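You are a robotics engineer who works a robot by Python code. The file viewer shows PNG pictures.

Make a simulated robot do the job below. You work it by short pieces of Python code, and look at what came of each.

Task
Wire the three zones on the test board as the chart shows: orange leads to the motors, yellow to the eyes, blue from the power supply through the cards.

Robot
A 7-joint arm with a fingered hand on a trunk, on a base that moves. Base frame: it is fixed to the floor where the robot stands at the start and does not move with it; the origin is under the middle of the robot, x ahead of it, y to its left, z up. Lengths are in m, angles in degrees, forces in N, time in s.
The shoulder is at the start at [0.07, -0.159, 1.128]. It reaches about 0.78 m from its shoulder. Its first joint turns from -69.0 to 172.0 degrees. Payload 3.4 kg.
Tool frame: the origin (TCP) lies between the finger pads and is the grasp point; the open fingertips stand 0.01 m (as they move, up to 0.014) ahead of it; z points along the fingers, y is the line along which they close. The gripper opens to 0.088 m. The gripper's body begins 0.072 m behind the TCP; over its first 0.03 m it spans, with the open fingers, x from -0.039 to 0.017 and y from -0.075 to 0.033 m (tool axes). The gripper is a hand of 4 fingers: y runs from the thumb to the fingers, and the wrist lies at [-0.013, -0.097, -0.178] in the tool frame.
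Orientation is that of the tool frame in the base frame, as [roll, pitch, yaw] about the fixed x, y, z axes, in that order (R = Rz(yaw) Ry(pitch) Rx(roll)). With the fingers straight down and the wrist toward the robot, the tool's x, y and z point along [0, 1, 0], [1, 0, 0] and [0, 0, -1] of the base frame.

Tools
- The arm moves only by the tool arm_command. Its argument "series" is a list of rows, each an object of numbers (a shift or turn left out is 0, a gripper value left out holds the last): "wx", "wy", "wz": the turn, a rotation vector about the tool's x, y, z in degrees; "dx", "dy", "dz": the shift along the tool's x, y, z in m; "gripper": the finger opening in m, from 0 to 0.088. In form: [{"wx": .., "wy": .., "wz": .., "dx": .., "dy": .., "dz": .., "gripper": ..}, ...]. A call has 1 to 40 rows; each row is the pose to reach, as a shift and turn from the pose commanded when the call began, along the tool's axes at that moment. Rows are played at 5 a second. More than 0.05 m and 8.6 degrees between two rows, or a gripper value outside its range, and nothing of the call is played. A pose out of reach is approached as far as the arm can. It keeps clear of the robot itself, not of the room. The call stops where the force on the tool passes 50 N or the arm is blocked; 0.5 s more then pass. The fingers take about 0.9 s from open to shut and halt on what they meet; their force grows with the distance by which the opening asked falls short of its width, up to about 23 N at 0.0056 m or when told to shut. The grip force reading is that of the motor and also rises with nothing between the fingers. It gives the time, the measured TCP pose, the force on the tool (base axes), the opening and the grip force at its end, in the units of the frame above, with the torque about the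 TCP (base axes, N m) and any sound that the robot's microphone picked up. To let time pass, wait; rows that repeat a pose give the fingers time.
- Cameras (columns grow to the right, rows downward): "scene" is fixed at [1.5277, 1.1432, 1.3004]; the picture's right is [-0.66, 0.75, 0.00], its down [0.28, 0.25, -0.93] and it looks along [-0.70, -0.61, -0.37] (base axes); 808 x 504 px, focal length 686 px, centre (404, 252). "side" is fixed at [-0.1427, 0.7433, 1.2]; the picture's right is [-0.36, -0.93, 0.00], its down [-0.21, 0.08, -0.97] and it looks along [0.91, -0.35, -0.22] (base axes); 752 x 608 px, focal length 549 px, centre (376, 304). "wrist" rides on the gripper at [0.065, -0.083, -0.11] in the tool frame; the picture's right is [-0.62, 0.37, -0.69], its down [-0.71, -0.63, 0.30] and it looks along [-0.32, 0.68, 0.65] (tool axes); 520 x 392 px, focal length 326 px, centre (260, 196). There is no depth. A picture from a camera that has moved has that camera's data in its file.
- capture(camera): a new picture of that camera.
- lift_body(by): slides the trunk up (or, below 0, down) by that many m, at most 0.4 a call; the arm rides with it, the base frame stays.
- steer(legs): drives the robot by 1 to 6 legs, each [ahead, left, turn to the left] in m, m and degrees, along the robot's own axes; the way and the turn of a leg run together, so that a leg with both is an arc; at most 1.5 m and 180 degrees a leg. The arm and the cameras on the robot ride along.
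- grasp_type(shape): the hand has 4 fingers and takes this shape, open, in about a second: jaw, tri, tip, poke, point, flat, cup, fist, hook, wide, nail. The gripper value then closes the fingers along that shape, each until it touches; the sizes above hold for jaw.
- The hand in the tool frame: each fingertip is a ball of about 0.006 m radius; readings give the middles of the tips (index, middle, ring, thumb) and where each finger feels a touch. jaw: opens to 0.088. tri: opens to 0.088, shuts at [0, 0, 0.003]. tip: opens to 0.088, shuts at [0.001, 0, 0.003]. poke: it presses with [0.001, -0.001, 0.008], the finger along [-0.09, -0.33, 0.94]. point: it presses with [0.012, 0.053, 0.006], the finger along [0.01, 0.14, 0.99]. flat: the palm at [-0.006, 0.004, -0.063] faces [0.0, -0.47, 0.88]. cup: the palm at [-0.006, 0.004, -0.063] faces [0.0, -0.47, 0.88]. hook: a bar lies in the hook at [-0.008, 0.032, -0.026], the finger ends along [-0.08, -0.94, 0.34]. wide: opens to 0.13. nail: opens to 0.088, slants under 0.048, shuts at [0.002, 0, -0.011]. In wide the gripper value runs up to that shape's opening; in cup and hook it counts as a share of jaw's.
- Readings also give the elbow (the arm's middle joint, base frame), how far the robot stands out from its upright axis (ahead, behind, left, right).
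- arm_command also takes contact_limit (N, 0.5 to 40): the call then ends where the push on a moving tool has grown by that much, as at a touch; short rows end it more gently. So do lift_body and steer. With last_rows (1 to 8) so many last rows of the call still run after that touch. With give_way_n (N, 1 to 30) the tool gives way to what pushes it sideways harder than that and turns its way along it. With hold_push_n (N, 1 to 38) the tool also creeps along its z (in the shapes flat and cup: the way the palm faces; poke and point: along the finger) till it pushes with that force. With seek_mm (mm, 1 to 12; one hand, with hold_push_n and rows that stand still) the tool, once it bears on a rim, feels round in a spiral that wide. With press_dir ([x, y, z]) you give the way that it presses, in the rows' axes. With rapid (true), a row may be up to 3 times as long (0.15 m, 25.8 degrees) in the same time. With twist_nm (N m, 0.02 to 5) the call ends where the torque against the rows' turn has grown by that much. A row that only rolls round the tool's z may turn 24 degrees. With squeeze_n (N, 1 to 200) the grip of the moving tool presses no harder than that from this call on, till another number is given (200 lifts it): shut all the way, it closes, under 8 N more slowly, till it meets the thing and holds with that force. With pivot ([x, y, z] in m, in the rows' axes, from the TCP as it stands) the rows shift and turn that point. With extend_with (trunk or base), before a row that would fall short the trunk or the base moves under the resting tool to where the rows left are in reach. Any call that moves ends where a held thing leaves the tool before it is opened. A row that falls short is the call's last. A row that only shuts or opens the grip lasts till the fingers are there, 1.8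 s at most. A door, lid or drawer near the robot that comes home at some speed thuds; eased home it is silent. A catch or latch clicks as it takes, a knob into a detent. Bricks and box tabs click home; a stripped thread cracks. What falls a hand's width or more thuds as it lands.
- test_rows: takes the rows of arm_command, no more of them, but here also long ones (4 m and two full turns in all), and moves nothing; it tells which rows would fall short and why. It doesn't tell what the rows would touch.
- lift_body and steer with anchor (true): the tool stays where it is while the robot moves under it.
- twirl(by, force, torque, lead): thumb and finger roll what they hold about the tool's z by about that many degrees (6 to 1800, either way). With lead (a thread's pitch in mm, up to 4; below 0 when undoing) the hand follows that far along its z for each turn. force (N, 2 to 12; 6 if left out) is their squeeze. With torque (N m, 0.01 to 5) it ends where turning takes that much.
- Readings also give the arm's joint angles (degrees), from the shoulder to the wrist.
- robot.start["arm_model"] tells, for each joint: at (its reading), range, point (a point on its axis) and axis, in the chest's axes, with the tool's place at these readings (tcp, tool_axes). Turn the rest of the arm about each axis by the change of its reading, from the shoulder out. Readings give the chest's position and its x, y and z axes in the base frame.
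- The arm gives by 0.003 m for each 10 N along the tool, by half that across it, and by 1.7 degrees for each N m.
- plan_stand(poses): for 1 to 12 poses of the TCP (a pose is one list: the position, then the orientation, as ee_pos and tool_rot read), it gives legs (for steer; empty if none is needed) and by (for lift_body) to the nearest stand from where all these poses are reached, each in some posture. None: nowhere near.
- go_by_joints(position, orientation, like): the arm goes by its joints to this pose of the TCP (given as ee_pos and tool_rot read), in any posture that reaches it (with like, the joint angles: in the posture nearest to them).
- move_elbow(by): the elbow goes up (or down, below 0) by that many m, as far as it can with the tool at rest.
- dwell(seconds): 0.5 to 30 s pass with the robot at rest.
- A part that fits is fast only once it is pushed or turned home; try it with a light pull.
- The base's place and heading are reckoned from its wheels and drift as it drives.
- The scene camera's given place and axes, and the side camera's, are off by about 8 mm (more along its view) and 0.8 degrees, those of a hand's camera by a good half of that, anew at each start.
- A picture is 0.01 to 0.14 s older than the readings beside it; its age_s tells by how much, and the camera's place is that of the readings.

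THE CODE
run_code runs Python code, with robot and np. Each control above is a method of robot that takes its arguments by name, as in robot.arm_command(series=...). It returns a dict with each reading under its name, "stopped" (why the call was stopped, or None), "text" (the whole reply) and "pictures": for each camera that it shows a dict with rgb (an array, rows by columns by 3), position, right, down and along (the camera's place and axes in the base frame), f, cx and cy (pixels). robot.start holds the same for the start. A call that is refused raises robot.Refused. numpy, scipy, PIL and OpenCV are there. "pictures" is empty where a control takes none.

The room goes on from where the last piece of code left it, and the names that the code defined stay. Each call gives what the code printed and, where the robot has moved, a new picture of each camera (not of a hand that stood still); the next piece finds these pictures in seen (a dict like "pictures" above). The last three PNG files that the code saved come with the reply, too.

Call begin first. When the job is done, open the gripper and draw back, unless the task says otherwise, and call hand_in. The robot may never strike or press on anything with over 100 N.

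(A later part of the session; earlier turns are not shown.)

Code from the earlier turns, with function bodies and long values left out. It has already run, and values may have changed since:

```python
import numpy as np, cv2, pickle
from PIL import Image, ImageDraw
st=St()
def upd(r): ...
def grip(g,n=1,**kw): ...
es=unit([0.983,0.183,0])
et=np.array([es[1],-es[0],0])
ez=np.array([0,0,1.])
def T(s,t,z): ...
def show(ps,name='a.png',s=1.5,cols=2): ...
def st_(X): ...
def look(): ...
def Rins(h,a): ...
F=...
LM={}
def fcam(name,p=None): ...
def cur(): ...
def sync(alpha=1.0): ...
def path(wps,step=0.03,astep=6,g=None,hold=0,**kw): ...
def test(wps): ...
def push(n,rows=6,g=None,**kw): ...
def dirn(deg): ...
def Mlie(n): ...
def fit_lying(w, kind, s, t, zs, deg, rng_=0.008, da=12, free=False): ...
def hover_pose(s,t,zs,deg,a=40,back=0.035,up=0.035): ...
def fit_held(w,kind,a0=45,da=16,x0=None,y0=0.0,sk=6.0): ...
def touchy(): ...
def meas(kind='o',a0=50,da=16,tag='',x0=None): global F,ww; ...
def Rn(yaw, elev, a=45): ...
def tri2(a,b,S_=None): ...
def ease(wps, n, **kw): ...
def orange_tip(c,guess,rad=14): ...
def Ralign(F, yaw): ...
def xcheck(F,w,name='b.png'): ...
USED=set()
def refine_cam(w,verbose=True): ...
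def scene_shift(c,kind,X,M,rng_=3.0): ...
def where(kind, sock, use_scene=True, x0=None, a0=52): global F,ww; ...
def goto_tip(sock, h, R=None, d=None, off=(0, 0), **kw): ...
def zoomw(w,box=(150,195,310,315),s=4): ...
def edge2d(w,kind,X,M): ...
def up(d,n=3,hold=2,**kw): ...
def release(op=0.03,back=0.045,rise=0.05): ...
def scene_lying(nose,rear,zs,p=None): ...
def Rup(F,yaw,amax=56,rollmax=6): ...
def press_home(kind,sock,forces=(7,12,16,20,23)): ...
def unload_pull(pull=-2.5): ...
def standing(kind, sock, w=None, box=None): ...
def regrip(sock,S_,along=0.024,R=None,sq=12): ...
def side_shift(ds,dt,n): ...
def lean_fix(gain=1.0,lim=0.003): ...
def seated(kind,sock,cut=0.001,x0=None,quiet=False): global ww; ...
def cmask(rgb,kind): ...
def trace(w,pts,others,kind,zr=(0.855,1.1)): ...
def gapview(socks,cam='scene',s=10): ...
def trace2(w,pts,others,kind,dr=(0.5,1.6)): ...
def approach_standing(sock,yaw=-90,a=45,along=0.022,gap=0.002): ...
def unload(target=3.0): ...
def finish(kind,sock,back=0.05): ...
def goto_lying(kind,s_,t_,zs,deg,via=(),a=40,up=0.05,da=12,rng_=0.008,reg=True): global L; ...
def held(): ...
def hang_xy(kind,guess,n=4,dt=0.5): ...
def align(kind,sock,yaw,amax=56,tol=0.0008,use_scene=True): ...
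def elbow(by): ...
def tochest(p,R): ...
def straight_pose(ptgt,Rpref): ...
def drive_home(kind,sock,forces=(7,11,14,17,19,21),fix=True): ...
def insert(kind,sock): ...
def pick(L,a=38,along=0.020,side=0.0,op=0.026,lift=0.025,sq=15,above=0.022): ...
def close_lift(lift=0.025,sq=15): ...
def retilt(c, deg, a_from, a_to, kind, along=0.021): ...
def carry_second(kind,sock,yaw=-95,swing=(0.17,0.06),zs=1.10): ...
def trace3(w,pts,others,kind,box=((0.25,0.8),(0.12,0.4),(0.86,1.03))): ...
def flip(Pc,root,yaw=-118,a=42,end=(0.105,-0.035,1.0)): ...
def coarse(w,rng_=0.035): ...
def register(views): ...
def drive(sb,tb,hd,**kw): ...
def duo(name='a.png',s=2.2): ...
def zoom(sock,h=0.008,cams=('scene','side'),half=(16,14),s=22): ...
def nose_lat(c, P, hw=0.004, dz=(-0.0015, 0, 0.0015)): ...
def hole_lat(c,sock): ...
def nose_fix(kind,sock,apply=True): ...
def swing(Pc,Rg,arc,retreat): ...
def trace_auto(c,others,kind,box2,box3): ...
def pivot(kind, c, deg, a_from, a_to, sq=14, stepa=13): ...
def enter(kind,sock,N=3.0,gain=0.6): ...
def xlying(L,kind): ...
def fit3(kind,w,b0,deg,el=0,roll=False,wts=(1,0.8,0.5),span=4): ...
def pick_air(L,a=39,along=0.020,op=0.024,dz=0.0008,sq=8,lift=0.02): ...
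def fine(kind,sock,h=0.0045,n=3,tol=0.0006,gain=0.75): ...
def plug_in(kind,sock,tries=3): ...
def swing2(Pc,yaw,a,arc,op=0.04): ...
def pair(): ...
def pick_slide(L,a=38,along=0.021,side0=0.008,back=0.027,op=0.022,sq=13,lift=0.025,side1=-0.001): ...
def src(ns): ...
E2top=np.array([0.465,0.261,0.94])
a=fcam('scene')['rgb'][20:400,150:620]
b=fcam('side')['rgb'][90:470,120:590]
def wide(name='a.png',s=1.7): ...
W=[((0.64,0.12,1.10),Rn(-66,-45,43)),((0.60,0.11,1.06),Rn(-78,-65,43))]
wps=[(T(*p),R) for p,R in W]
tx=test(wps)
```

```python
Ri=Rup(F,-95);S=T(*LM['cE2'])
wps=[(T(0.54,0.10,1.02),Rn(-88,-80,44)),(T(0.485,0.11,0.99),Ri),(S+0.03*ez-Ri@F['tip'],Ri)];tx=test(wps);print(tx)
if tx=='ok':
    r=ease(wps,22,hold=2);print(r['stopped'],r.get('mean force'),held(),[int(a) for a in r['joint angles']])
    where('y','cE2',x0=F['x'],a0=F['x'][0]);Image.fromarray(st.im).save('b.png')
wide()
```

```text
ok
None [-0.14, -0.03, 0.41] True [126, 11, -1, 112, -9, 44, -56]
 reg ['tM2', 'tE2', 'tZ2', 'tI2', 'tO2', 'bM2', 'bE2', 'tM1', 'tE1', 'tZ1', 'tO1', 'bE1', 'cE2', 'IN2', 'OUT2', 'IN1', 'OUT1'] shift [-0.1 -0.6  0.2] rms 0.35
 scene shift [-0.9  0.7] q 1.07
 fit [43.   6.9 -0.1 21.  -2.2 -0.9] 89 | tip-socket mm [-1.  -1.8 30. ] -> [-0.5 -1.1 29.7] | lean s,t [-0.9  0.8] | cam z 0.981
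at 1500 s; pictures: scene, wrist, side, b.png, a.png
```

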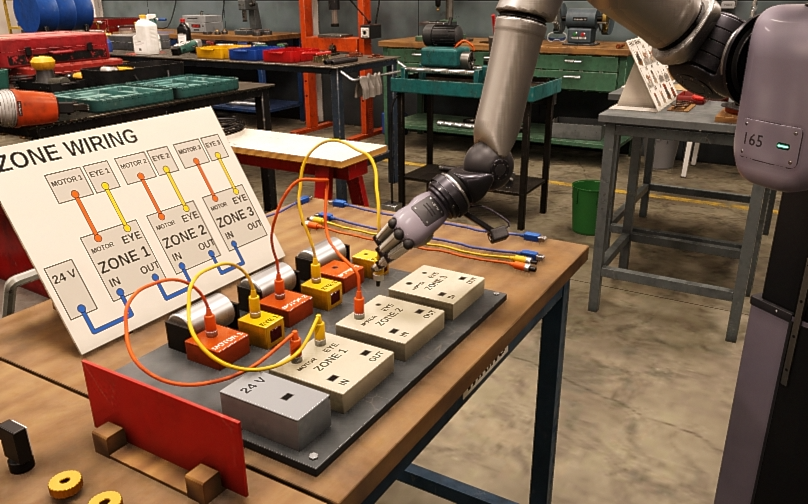

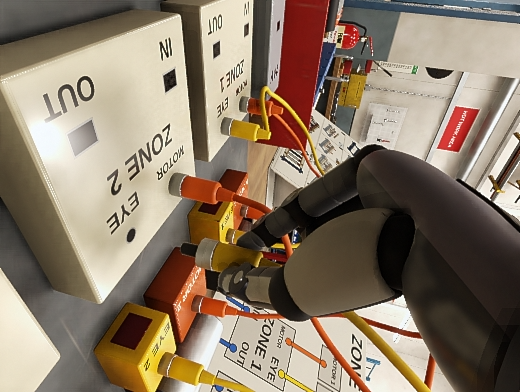

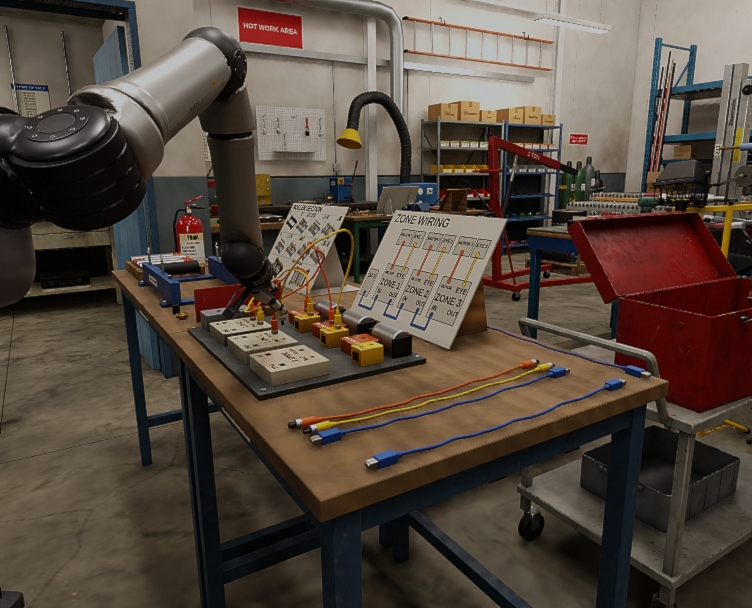

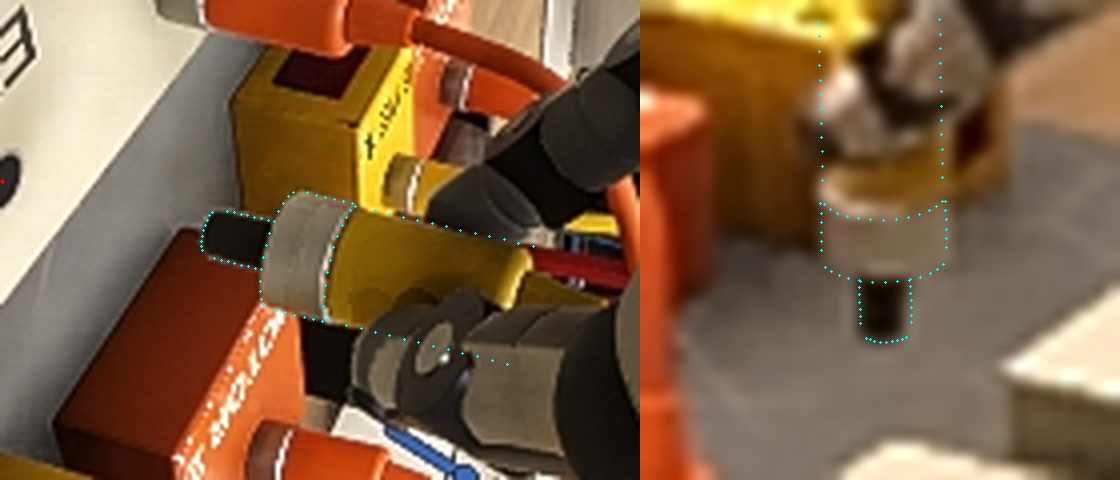

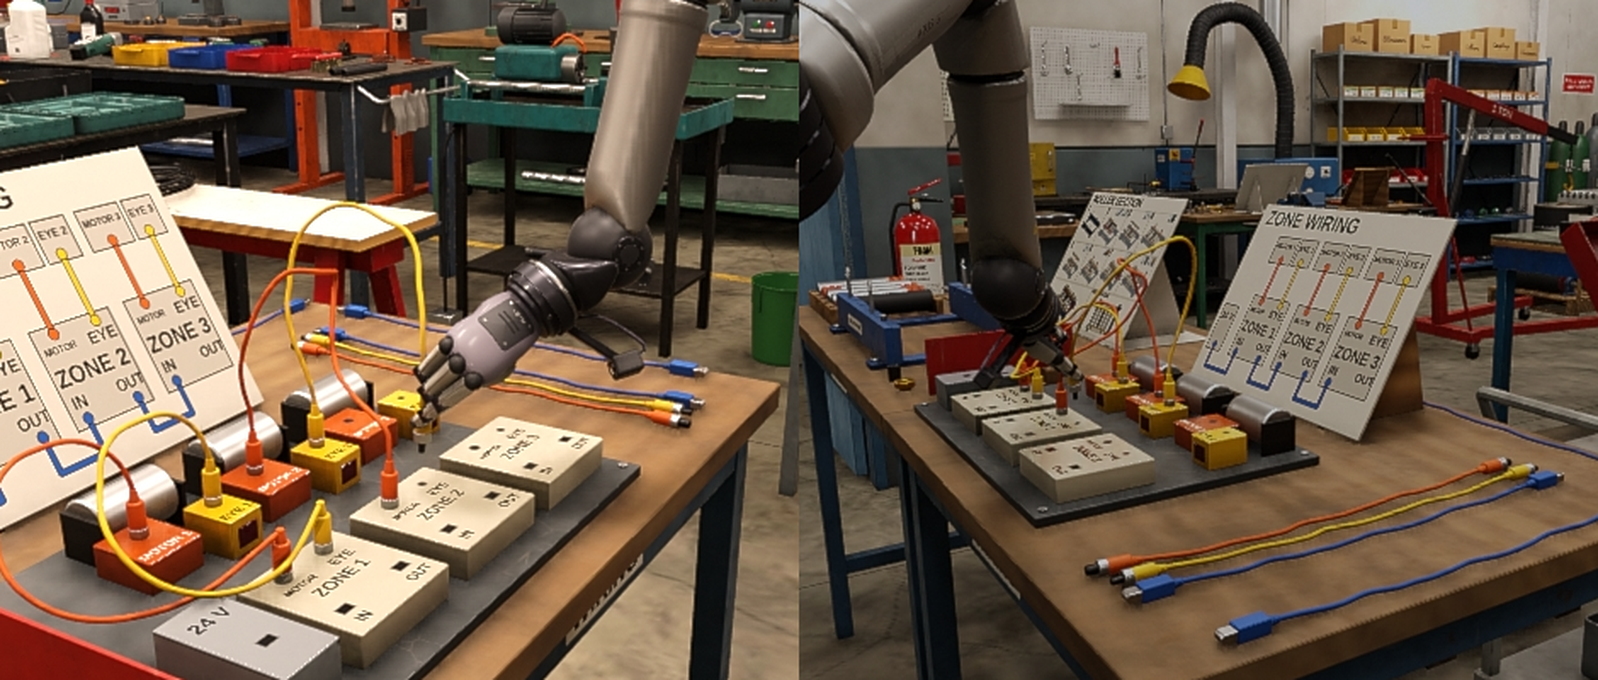

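```python
ok=plug_in('y','cE2');print(ok,USED)
wide('b.png')
```

```text
reg ['tM2', 'tE2', 'tZ2', 'tI2', 'tO2', 'bE2', 'tM1', 'tE1', 'tZ1', 'tI1', 'tO1', 'cE2', 'IN2', 'OUT2', 'IN1', 'OUT1'] shift [ 0.6 -0.3  0.5] rms 0.2
 scene shift [-1.4  0. ] q 1.18
 fit [43.2  6.4  0.5 20.9 -2.  -1.1] 107 | tip-socket mm [ 0.3 -0.8  7.9] -> [1.  0.2 7.5] | lean s,t [-0.5  0.6] | cam z 0.959
   nose [1.2 0.7]  scene -1.2 (w 5.9 q 102) side 0.4 (w 5.4 q 64) wrist -0.6
 reg ['tM2', 'tE2', 'tZ2', 'tI2', 'tO2', 'bE2', 'tE1', 'tZ1', 'tI1', 'tO1', 'cE2', 'IN2', 'OUT2', 'IN1', 'OUT1'] shift [-0.2 -0.4  0.4] rms 0.22
 scene shift [-1.4  0.4] q 1.22
 fit [43.2  6.4  0.9 20.9 -2.  -1.1] 104 | tip-socket mm [-1.  -1.4  4.9] -> [-0.2 -0.4  4.4] | lean s,t [-0.5  0.6] | cam z 0.956
   nose [0.1 0.1]  scene -0.1 (w 5.3 q 187) side 0.1 (w 5.2 q 105) wrist -0.1
entry [-0.01, 0.1, 1.55]  sank 5.7
   fit [39.1  4.7 -0.6 20.5 -2.3 -0.5] 69 | gap 7.6 off [ 0.  -0.3] | lean [1.6 4.5]
6 N shift [0.7 1.9] F [-0.2 -0.7  3.8]  
   fit [43.5  7.9 -0.3 19.9 -2.7  0.3] 66 | gap 6.0 off [ 0.2 -0.2] | lean [-1.8  0.6]
9 N shift [-0.7  0.2] F [ 0.1 -0.9  7.6]  
   fit [43.2  8.9  0.1 19.  -2.4  0.4] 61 | gap 4.8 off [-0.1 -0. ] | lean [-2.6  1.1]
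12 N shift [-0.9  0.4] F [ 0.3 -0.9 10.9]  
   fit [41.8  6.3 -0.1 18.9 -2.   0.1] 52 | gap 3.9 off [-0. -0.] | lean [0.2 2.4]
14.5 N shift [0.1 0.8] F [-0.3 -0.8 11.7] snap 
   fit [46.1  7.2 -0.2 18.8 -2.6  0.3] 57 | gap -0.4 off [ 0.2 -0.2] | lean [-1.  -1.7]
 standing cE2 lean [2.2 3.6] gap mm 1.0 [-0.3 -0.5] 60
True {'M2', 'cE2', 'cM1', 'E1', 'cM2', 'E2', 'M1', 'cE1'}
at 1525 s; pictures: scene, wrist, side, a.png, b.png
```

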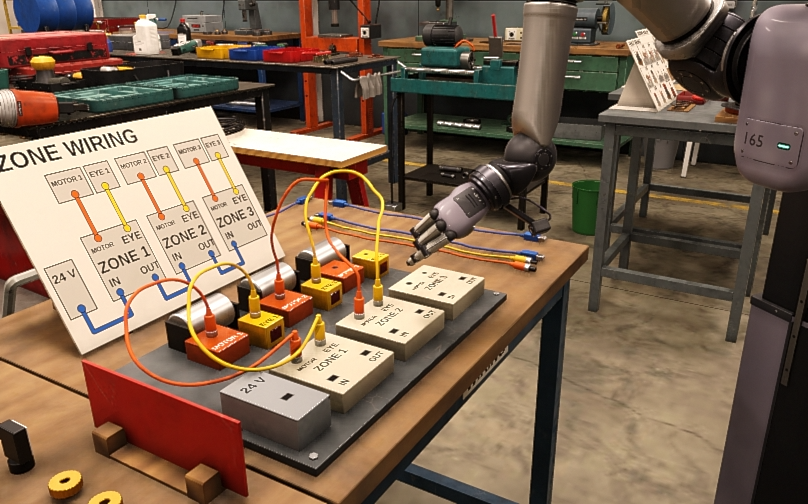

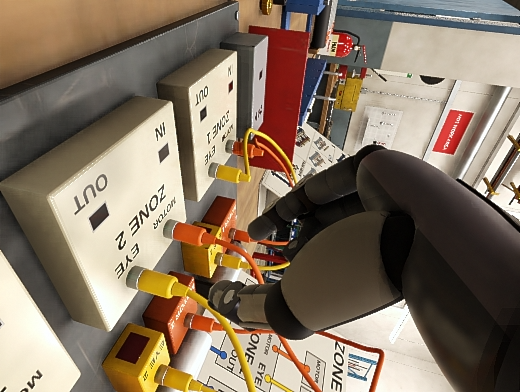

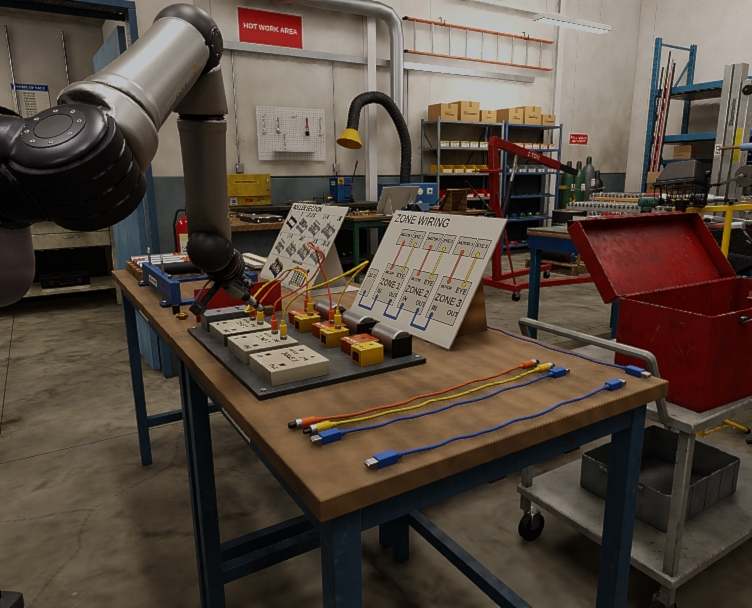

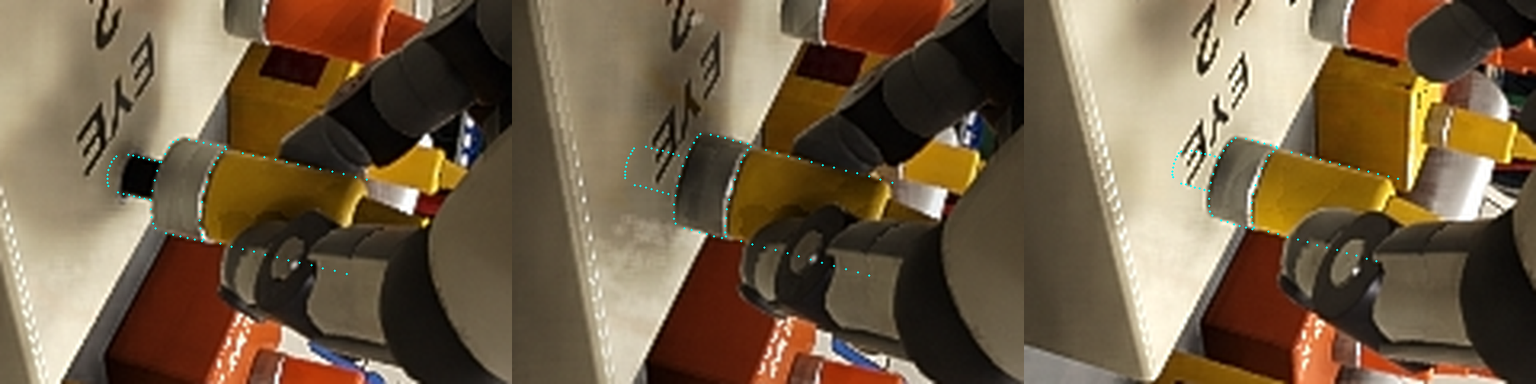

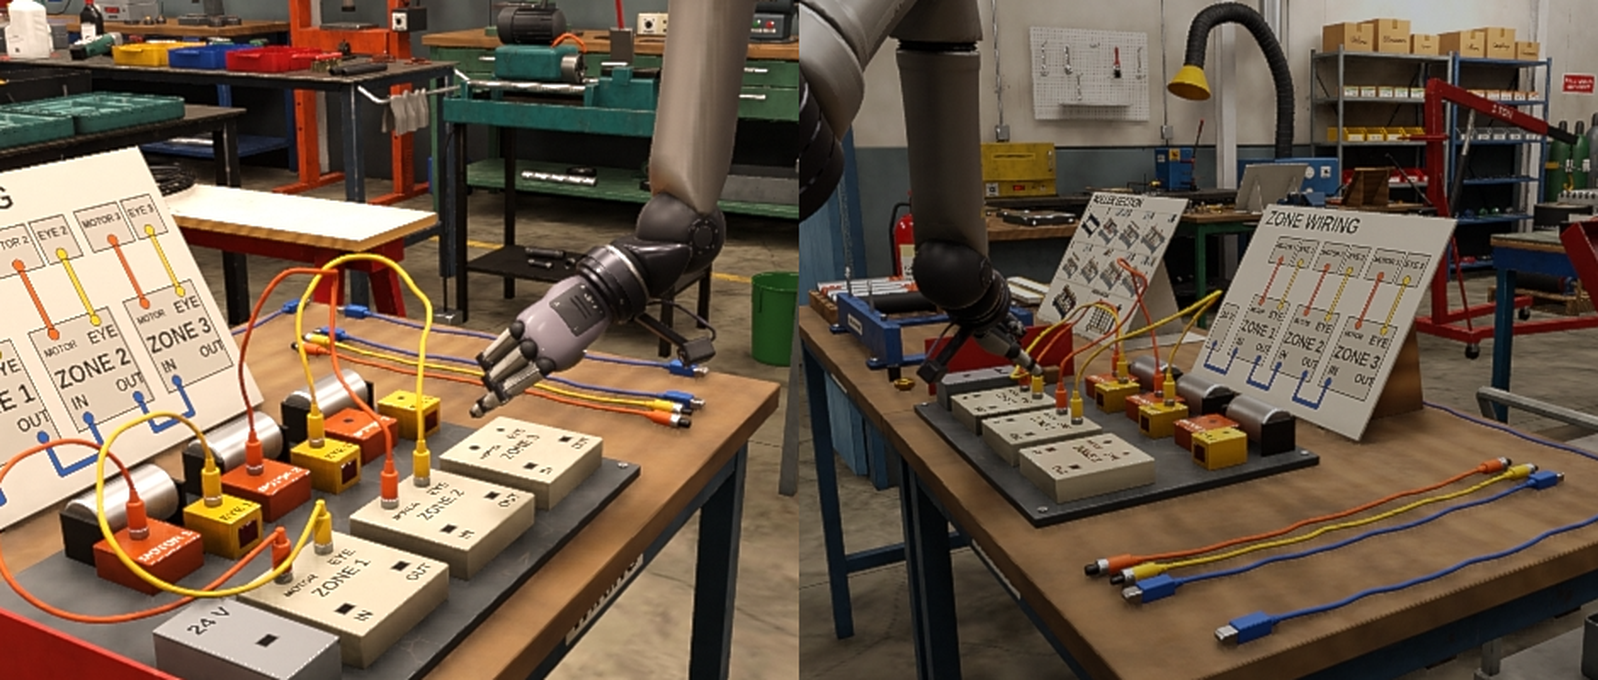

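```python
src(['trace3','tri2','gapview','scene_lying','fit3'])
r=upd(robot.dwell(seconds=3))
sc=fcam('scene');sd=fcam('side')
a=sc['rgb'][150:330,260:420];b=sd['rgb'][200:380,240:400];show([a,b],'a.png',s=5)
```

```text
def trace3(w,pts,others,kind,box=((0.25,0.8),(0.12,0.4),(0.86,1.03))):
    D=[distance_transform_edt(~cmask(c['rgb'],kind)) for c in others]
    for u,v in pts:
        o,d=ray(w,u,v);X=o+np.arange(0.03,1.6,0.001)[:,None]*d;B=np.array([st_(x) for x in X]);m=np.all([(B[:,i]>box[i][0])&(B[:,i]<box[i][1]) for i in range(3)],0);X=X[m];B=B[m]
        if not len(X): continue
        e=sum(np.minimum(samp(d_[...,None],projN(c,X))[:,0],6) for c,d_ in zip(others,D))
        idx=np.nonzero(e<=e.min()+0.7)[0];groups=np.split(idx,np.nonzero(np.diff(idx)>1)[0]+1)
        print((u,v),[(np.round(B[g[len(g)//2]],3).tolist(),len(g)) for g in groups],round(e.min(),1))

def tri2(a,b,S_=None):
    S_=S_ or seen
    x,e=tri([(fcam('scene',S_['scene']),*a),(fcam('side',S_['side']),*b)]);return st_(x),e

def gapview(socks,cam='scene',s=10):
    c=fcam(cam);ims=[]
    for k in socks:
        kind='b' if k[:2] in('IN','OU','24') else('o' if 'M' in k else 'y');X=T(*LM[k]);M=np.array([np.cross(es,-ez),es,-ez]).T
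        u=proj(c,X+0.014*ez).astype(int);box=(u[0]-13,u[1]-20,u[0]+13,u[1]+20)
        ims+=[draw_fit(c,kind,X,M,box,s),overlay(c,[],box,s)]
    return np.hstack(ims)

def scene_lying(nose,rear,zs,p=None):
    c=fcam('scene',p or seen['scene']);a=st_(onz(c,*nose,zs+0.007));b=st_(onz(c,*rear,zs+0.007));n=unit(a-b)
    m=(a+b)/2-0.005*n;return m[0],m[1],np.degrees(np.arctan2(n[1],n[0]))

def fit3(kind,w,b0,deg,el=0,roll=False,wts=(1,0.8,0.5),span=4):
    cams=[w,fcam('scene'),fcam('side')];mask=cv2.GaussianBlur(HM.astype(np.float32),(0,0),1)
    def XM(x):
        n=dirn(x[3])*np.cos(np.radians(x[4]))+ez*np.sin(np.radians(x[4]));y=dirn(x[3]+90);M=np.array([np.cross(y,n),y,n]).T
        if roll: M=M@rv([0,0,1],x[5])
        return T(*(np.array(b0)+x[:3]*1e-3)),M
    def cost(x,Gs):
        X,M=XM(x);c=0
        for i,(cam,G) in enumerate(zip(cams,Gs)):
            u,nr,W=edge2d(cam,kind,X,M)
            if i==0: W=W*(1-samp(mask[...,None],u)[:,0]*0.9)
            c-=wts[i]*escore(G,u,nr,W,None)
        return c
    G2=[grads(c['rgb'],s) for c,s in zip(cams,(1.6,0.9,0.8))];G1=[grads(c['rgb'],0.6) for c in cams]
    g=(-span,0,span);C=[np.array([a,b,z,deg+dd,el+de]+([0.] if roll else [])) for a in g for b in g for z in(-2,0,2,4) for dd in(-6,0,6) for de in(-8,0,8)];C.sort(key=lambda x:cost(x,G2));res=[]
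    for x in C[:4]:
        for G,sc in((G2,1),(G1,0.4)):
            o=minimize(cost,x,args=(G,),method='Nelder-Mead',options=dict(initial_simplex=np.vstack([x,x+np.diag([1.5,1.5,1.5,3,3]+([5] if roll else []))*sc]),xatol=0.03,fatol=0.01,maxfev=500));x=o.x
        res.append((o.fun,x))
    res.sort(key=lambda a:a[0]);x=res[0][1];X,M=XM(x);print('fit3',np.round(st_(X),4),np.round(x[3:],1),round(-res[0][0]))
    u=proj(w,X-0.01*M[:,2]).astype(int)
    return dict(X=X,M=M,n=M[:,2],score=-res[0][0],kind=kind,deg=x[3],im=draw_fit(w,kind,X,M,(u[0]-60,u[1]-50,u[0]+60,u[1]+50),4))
at 1528 s; pictures: scene, wrist, side, a.png
```

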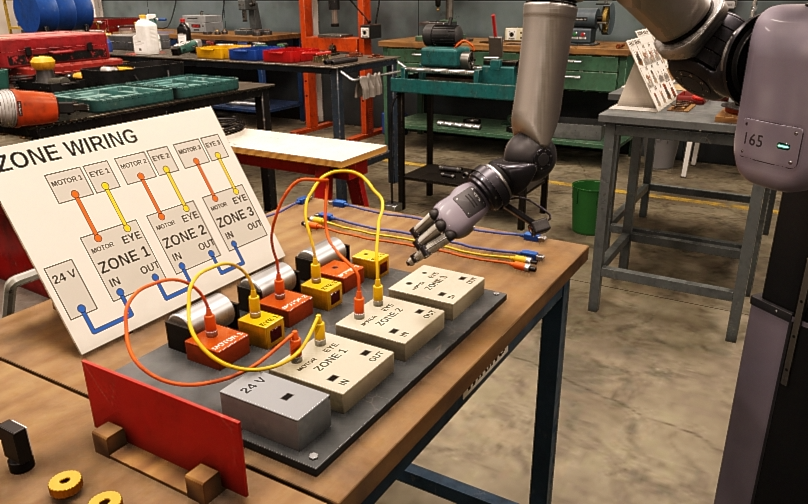

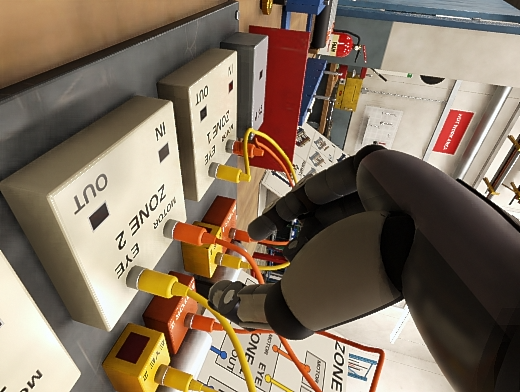

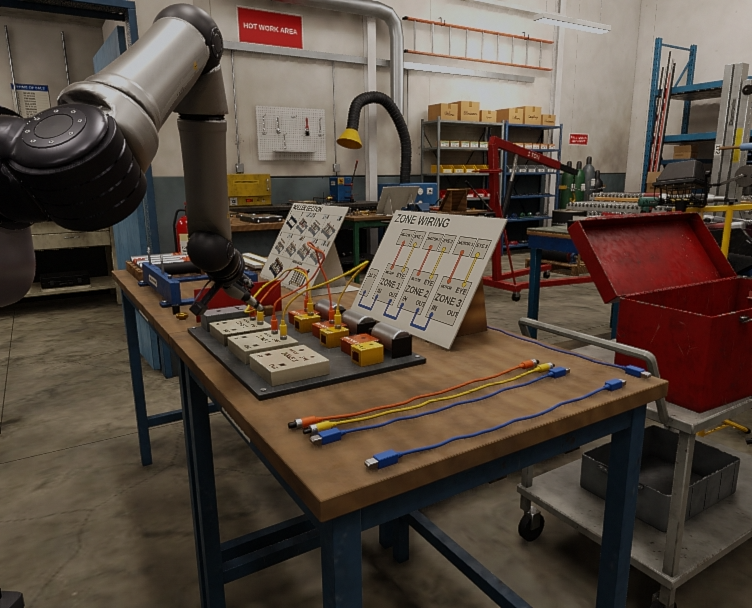

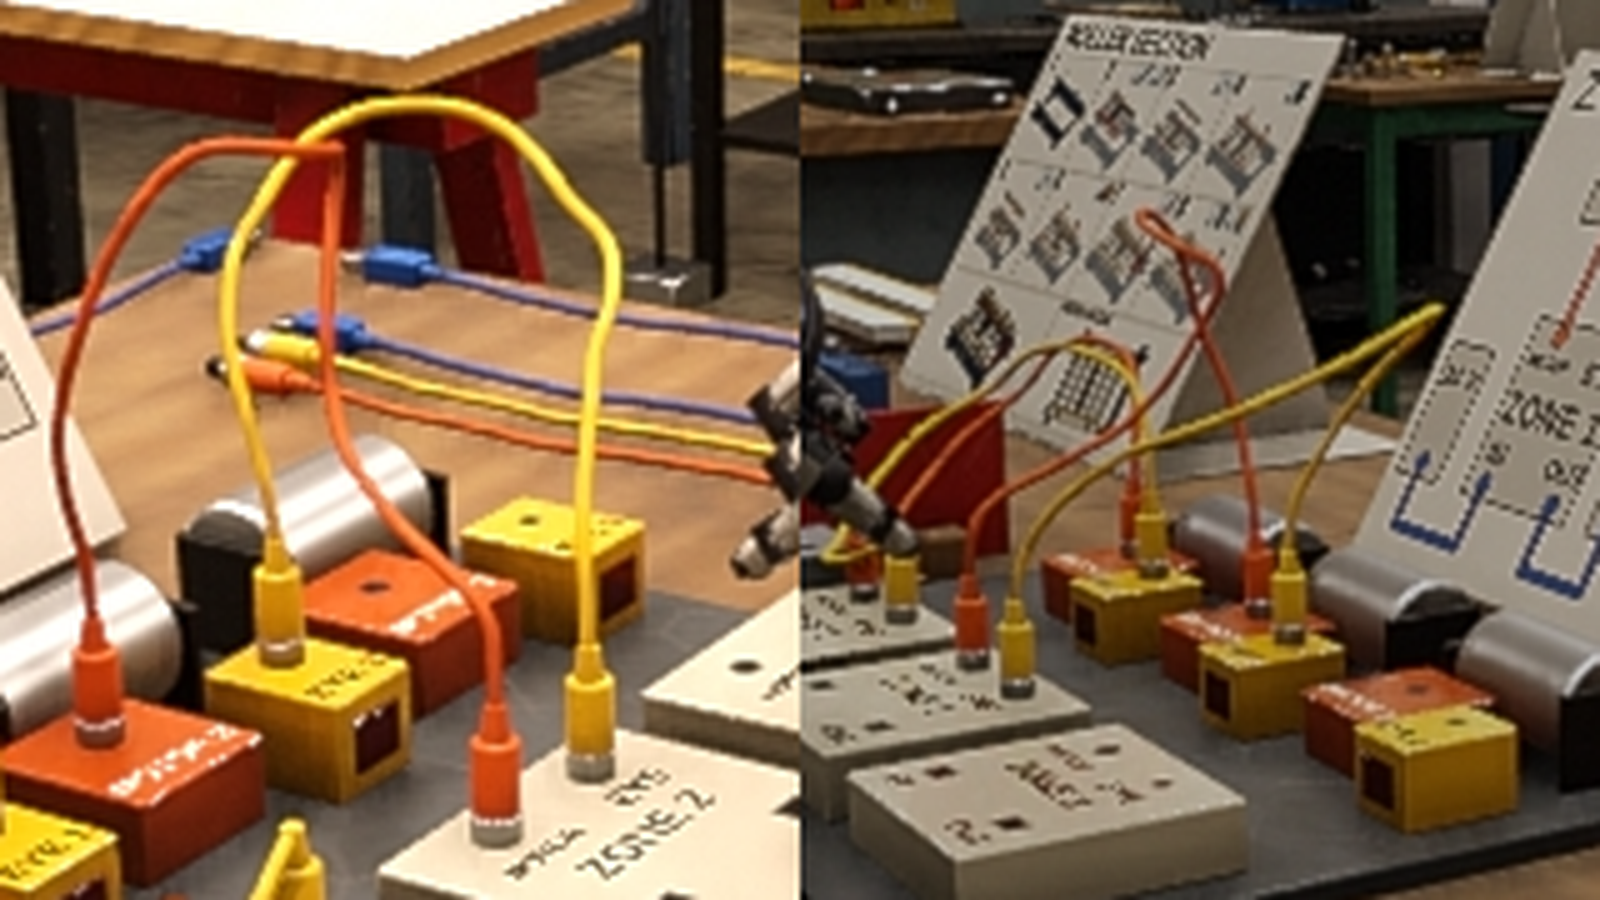

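```python
pts=[(x/5+260-0.5,y/5+150-0.5) for x,y in [(583,600),(585,480),(592,380),(612,270),(570,200),(500,125),(420,102),(340,120),(280,180),(238,250),(230,330),(250,430),(272,520)]]
trace3(sc,pts,[sd,look()],'y',box=((0.25,0.6),(0.1,0.42),(0.9,1.15)))
print()
trace3(sc,pts,[sd],'y',box=((0.25,0.6),(0.1,0.42),(0.9,1.15)))
```

```text
(376.1, 269.5) [([0.444, 0.165, 0.929], 1), ([0.439, 0.169, 0.926], 1)] 3.6
(376.5, 245.5) [([0.413, 0.184, 0.953], 4)] 3.4
(377.9, 225.5) [([0.356, 0.218, 0.961], 3)] 3.7
(381.9, 203.5) [([0.398, 0.183, 1.014], 4), ([0.396, 0.184, 1.013], 1)] 3.6
(373.5, 189.5) [([0.371, 0.215, 1.024], 6)] 0.3
(359.5, 174.5) [([0.344, 0.259, 1.036], 4)] 4.7
(343.5, 169.9) [([0.307, 0.316, 1.029], 4)] 5.0
(327.5, 173.5) [([0.327, 0.335, 1.025], 7)] 3.3
(315.5, 185.5) [([0.408, 0.298, 1.029], 4)] 2.7
(307.1, 199.5) [([0.445, 0.286, 1.018], 8)] 0.0
(305.5, 215.5) [([0.477, 0.264, 1.005], 6)] 2.0
(309.5, 235.5) [([0.5, 0.24, 0.986], 11), ([0.477, 0.259, 0.975], 6), ([0.433, 0.295, 0.955], 18), ([0.407, 0.316, 0.943], 6), ([0.372, 0.345, 0.927], 18)] 6.0
(313.9, 253.5) [([0.463, 0.264, 0.941], 7)] 2.3

(376.1, 269.5) [([0.532, 0.107, 0.972], 8)] 1.2
(376.5, 245.5) [([0.508, 0.121, 0.995], 4), ([0.359, 0.22, 0.928], 6), ([0.354, 0.223, 0.926], 2), ([0.31, 0.252, 0.907], 2)] 0.1
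(377.9, 225.5) [([0.365, 0.213, 0.965], 8)] 1.1
(381.9, 203.5) [([0.386, 0.191, 1.01], 4)] 0.0
(373.5, 189.5) [([0.37, 0.216, 1.024], 8)] 0.1
(359.5, 174.5) [([0.357, 0.25, 1.04], 7)] 0.0
(343.5, 169.9) [([0.365, 0.274, 1.047], 9)] 0.0
(327.5, 173.5) [([0.387, 0.289, 1.044], 8)] 0.2
(315.5, 185.5) [([0.417, 0.291, 1.032], 8)] 0.0
(307.1, 199.5) [([0.445, 0.286, 1.018], 8), ([0.436, 0.293, 1.014], 4)] 0.0
(305.5, 215.5) [([0.473, 0.267, 1.003], 11)] 0.4
(309.5, 235.5) [([0.5, 0.24, 0.986], 11)] 0.0
(313.9, 253.5) [([0.462, 0.265, 0.941], 10)] 2.3
at 1528 s; pictures: none, as the robot has not moved
```

```python
grip(0.004,2)
Rs=Rins(dirn(-90),65)
wps=[(T(0.40,0.085,0.975),Rins(dirn(-92),46)),(T(0.32,0.12,0.96),Rins(dirn(-90),50)),(T(0.305,0.20,0.955),Rins(dirn(-90),60)),(T(0.305,0.275,0.955),Rs)]
tx=test(wps+[(T(0.40,0.28,0.975),Rs),(T(0.47,0.28,1.0),Rs),(T(0.53,0.28,1.0),Rs)]);print(tx)
if tx=='ok':
    r=ease(wps,24,hold=2);print(r['stopped'],r.get('mean force'),[int(a) for a in r['joint angles']])
wide()
```

```text
ok
None [-0.33, -0.23, 0.11] [119, 20, -25, 109, -20, 65, -58]
at 1534 s; pictures: scene, wrist, side, a.png
```

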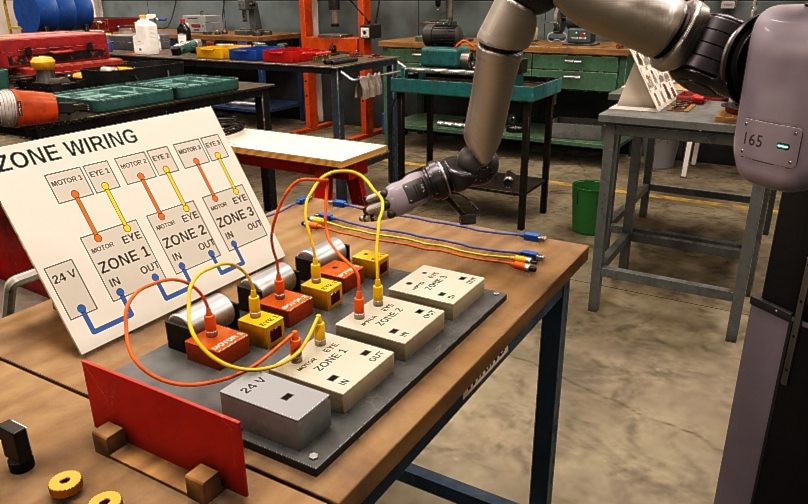

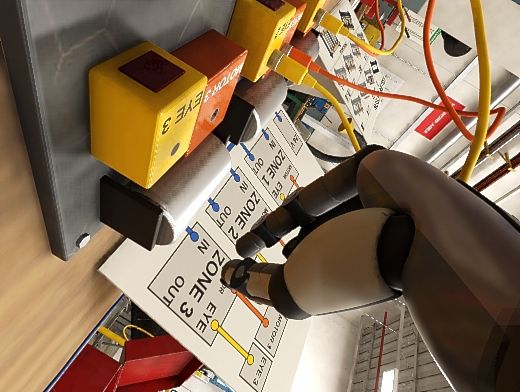

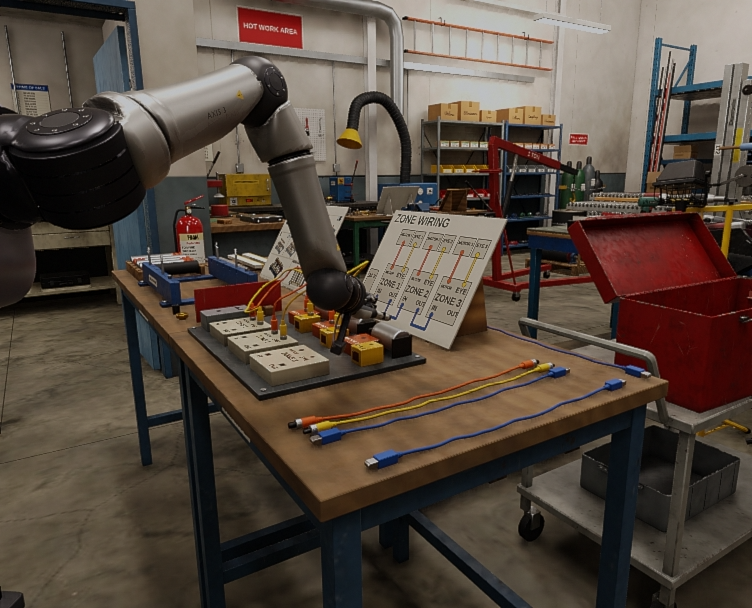

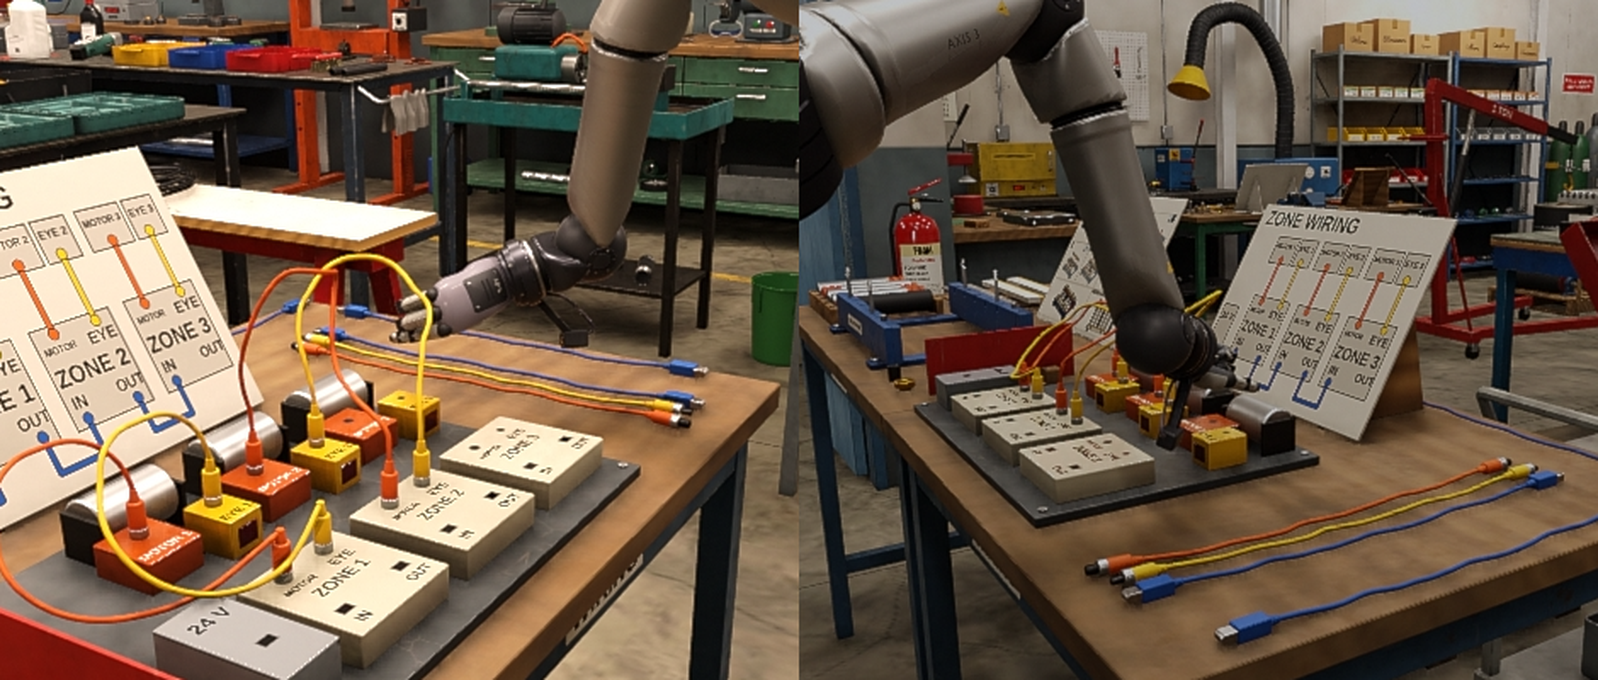

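```python
r=path([(T(0.38,0.29,0.968),Rs),(T(0.44,0.295,0.995),Rs)],step=0.008,contact_limit=2,hold=2);print(r['stopped'],r.get('mean force'),np.round(st_(cur()[0]),3))
wide()
```

```text
None [0.37, -0.08, -0.24] [0.44  0.295 0.995]
at 1541 s; pictures: scene, wrist, side, a.png
```

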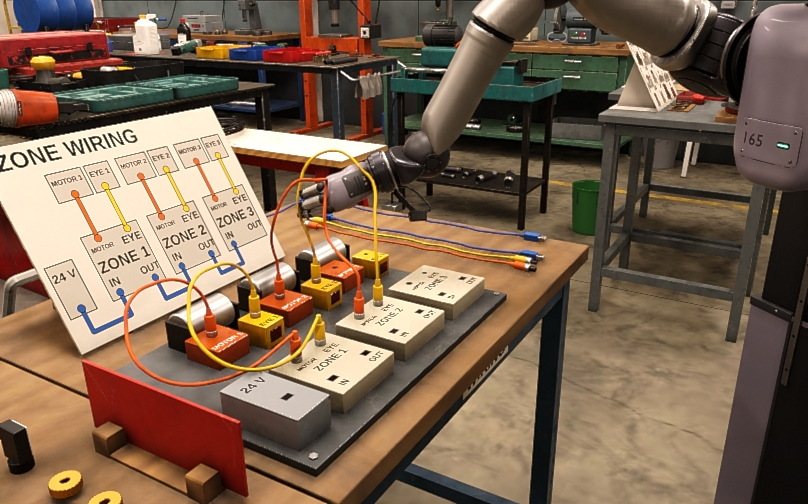

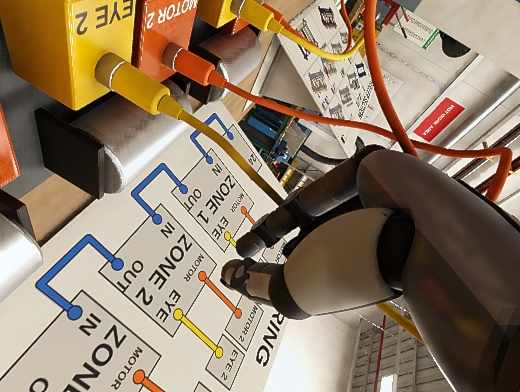

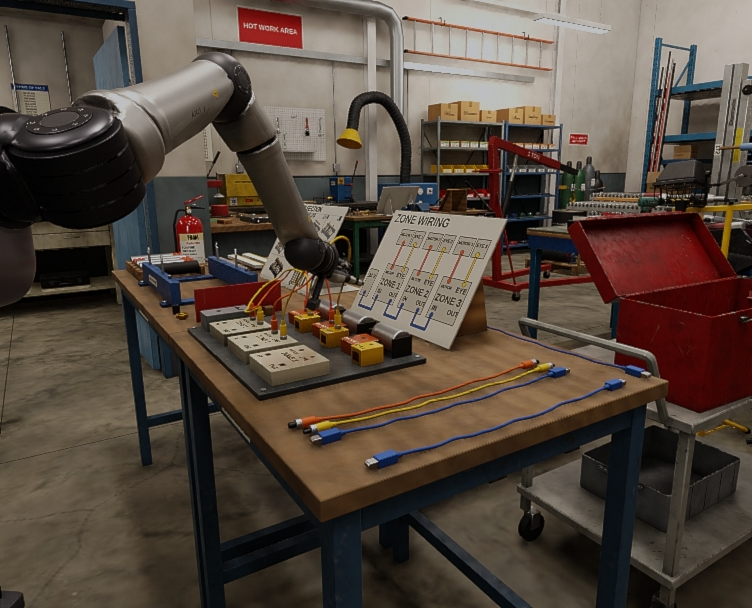

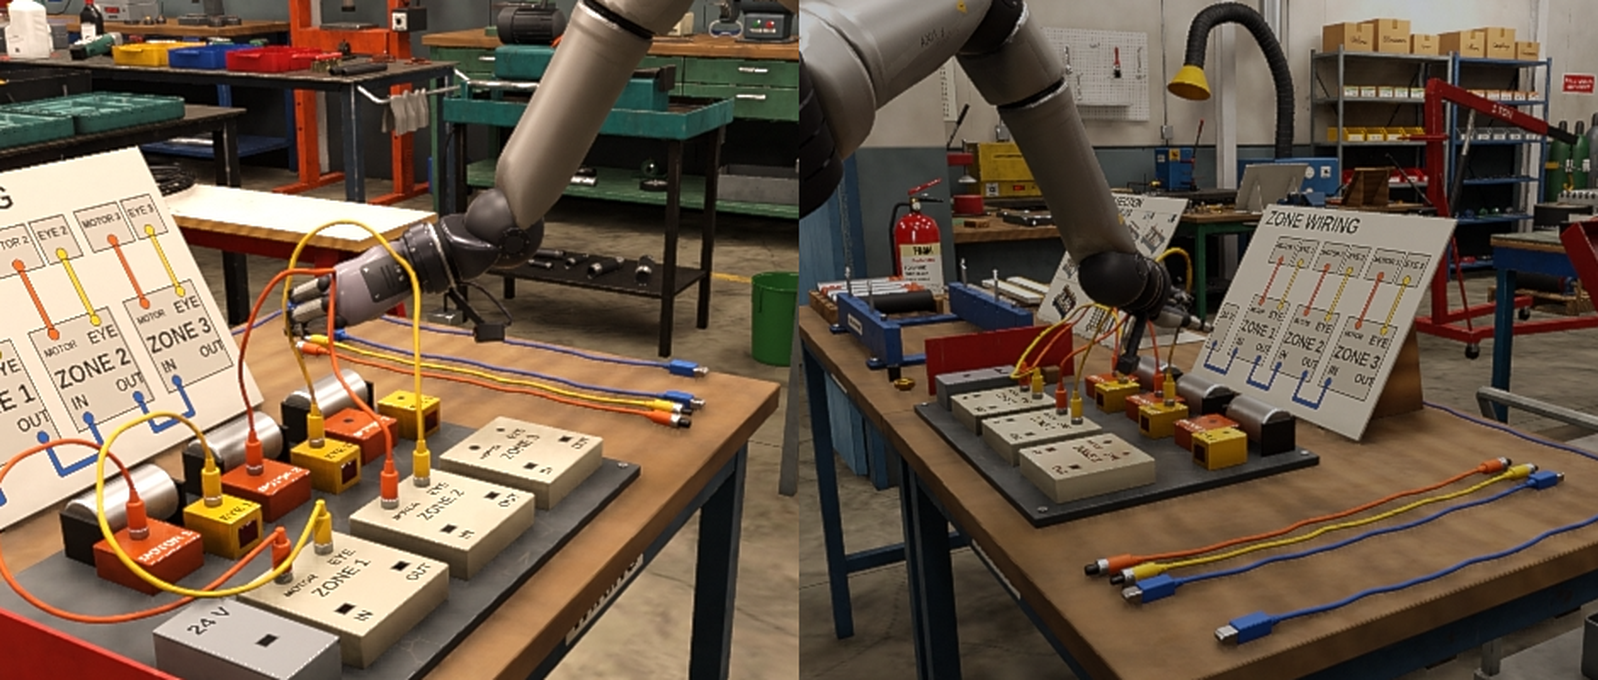

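```python
wps=[(T(0.46,0.31,1.005),Rs),(T(0.52,0.315,1.015),Rs)];print(test(wps))
r=path(wps,step=0.008,contact_limit=2,hold=2);print(r['stopped'],r.get('mean force'),np.round(st_(cur()[0]),3))
wide()
```

```text
ok
stopped in row 10: the force on the tool changed by as much as was asked; the commanded pose now lies on the row's line, as far along as the tool got None [0.491 0.311 1.009]
at 1544 s; pictures: scene, wrist, side, a.png
```

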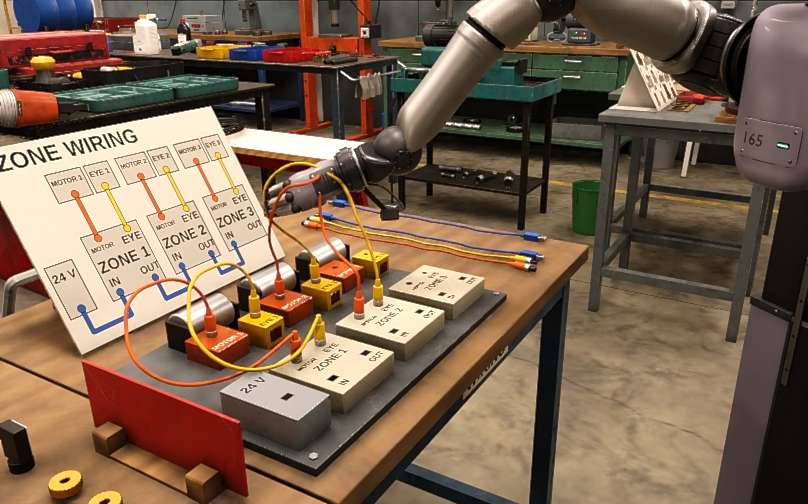

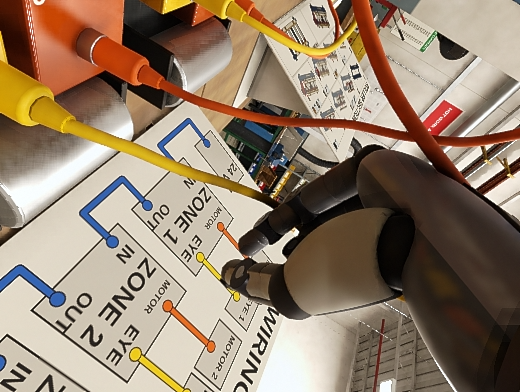

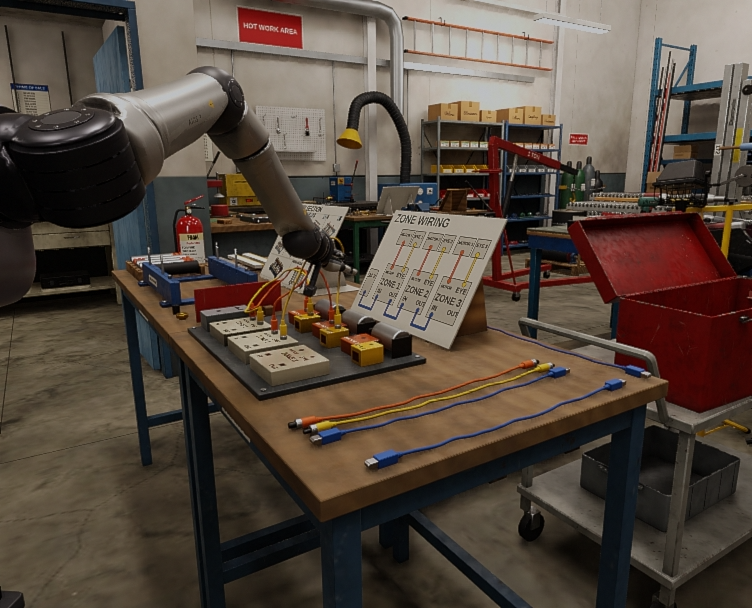

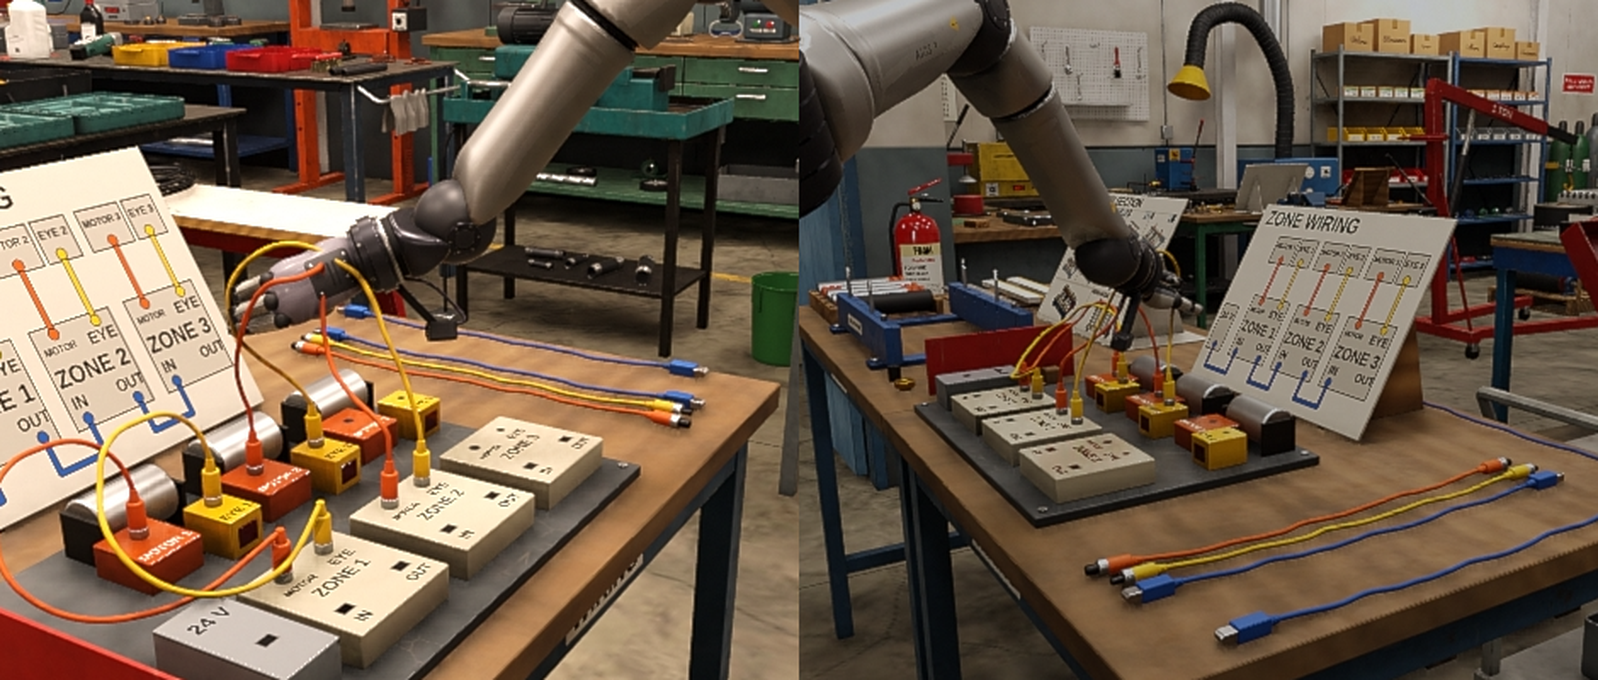

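```python
r=upd(robot.dwell(seconds=1));print(np.round(np.array([es,et,ez])@r['mean force'],2),r.get('touch'),r.get('torque'))
sc=fcam('scene');sd=fcam('side')
a=sc['rgb'][140:330,240:420];b=sd['rgb'][200:390,230:410];show([a,b],'a.png',s=4.5)
```

```text
[-0.53 -0.59 -0.78] None [-0.06, 0.01, -0.03]
at 1545 s; pictures: scene, wrist, side, a.png
```

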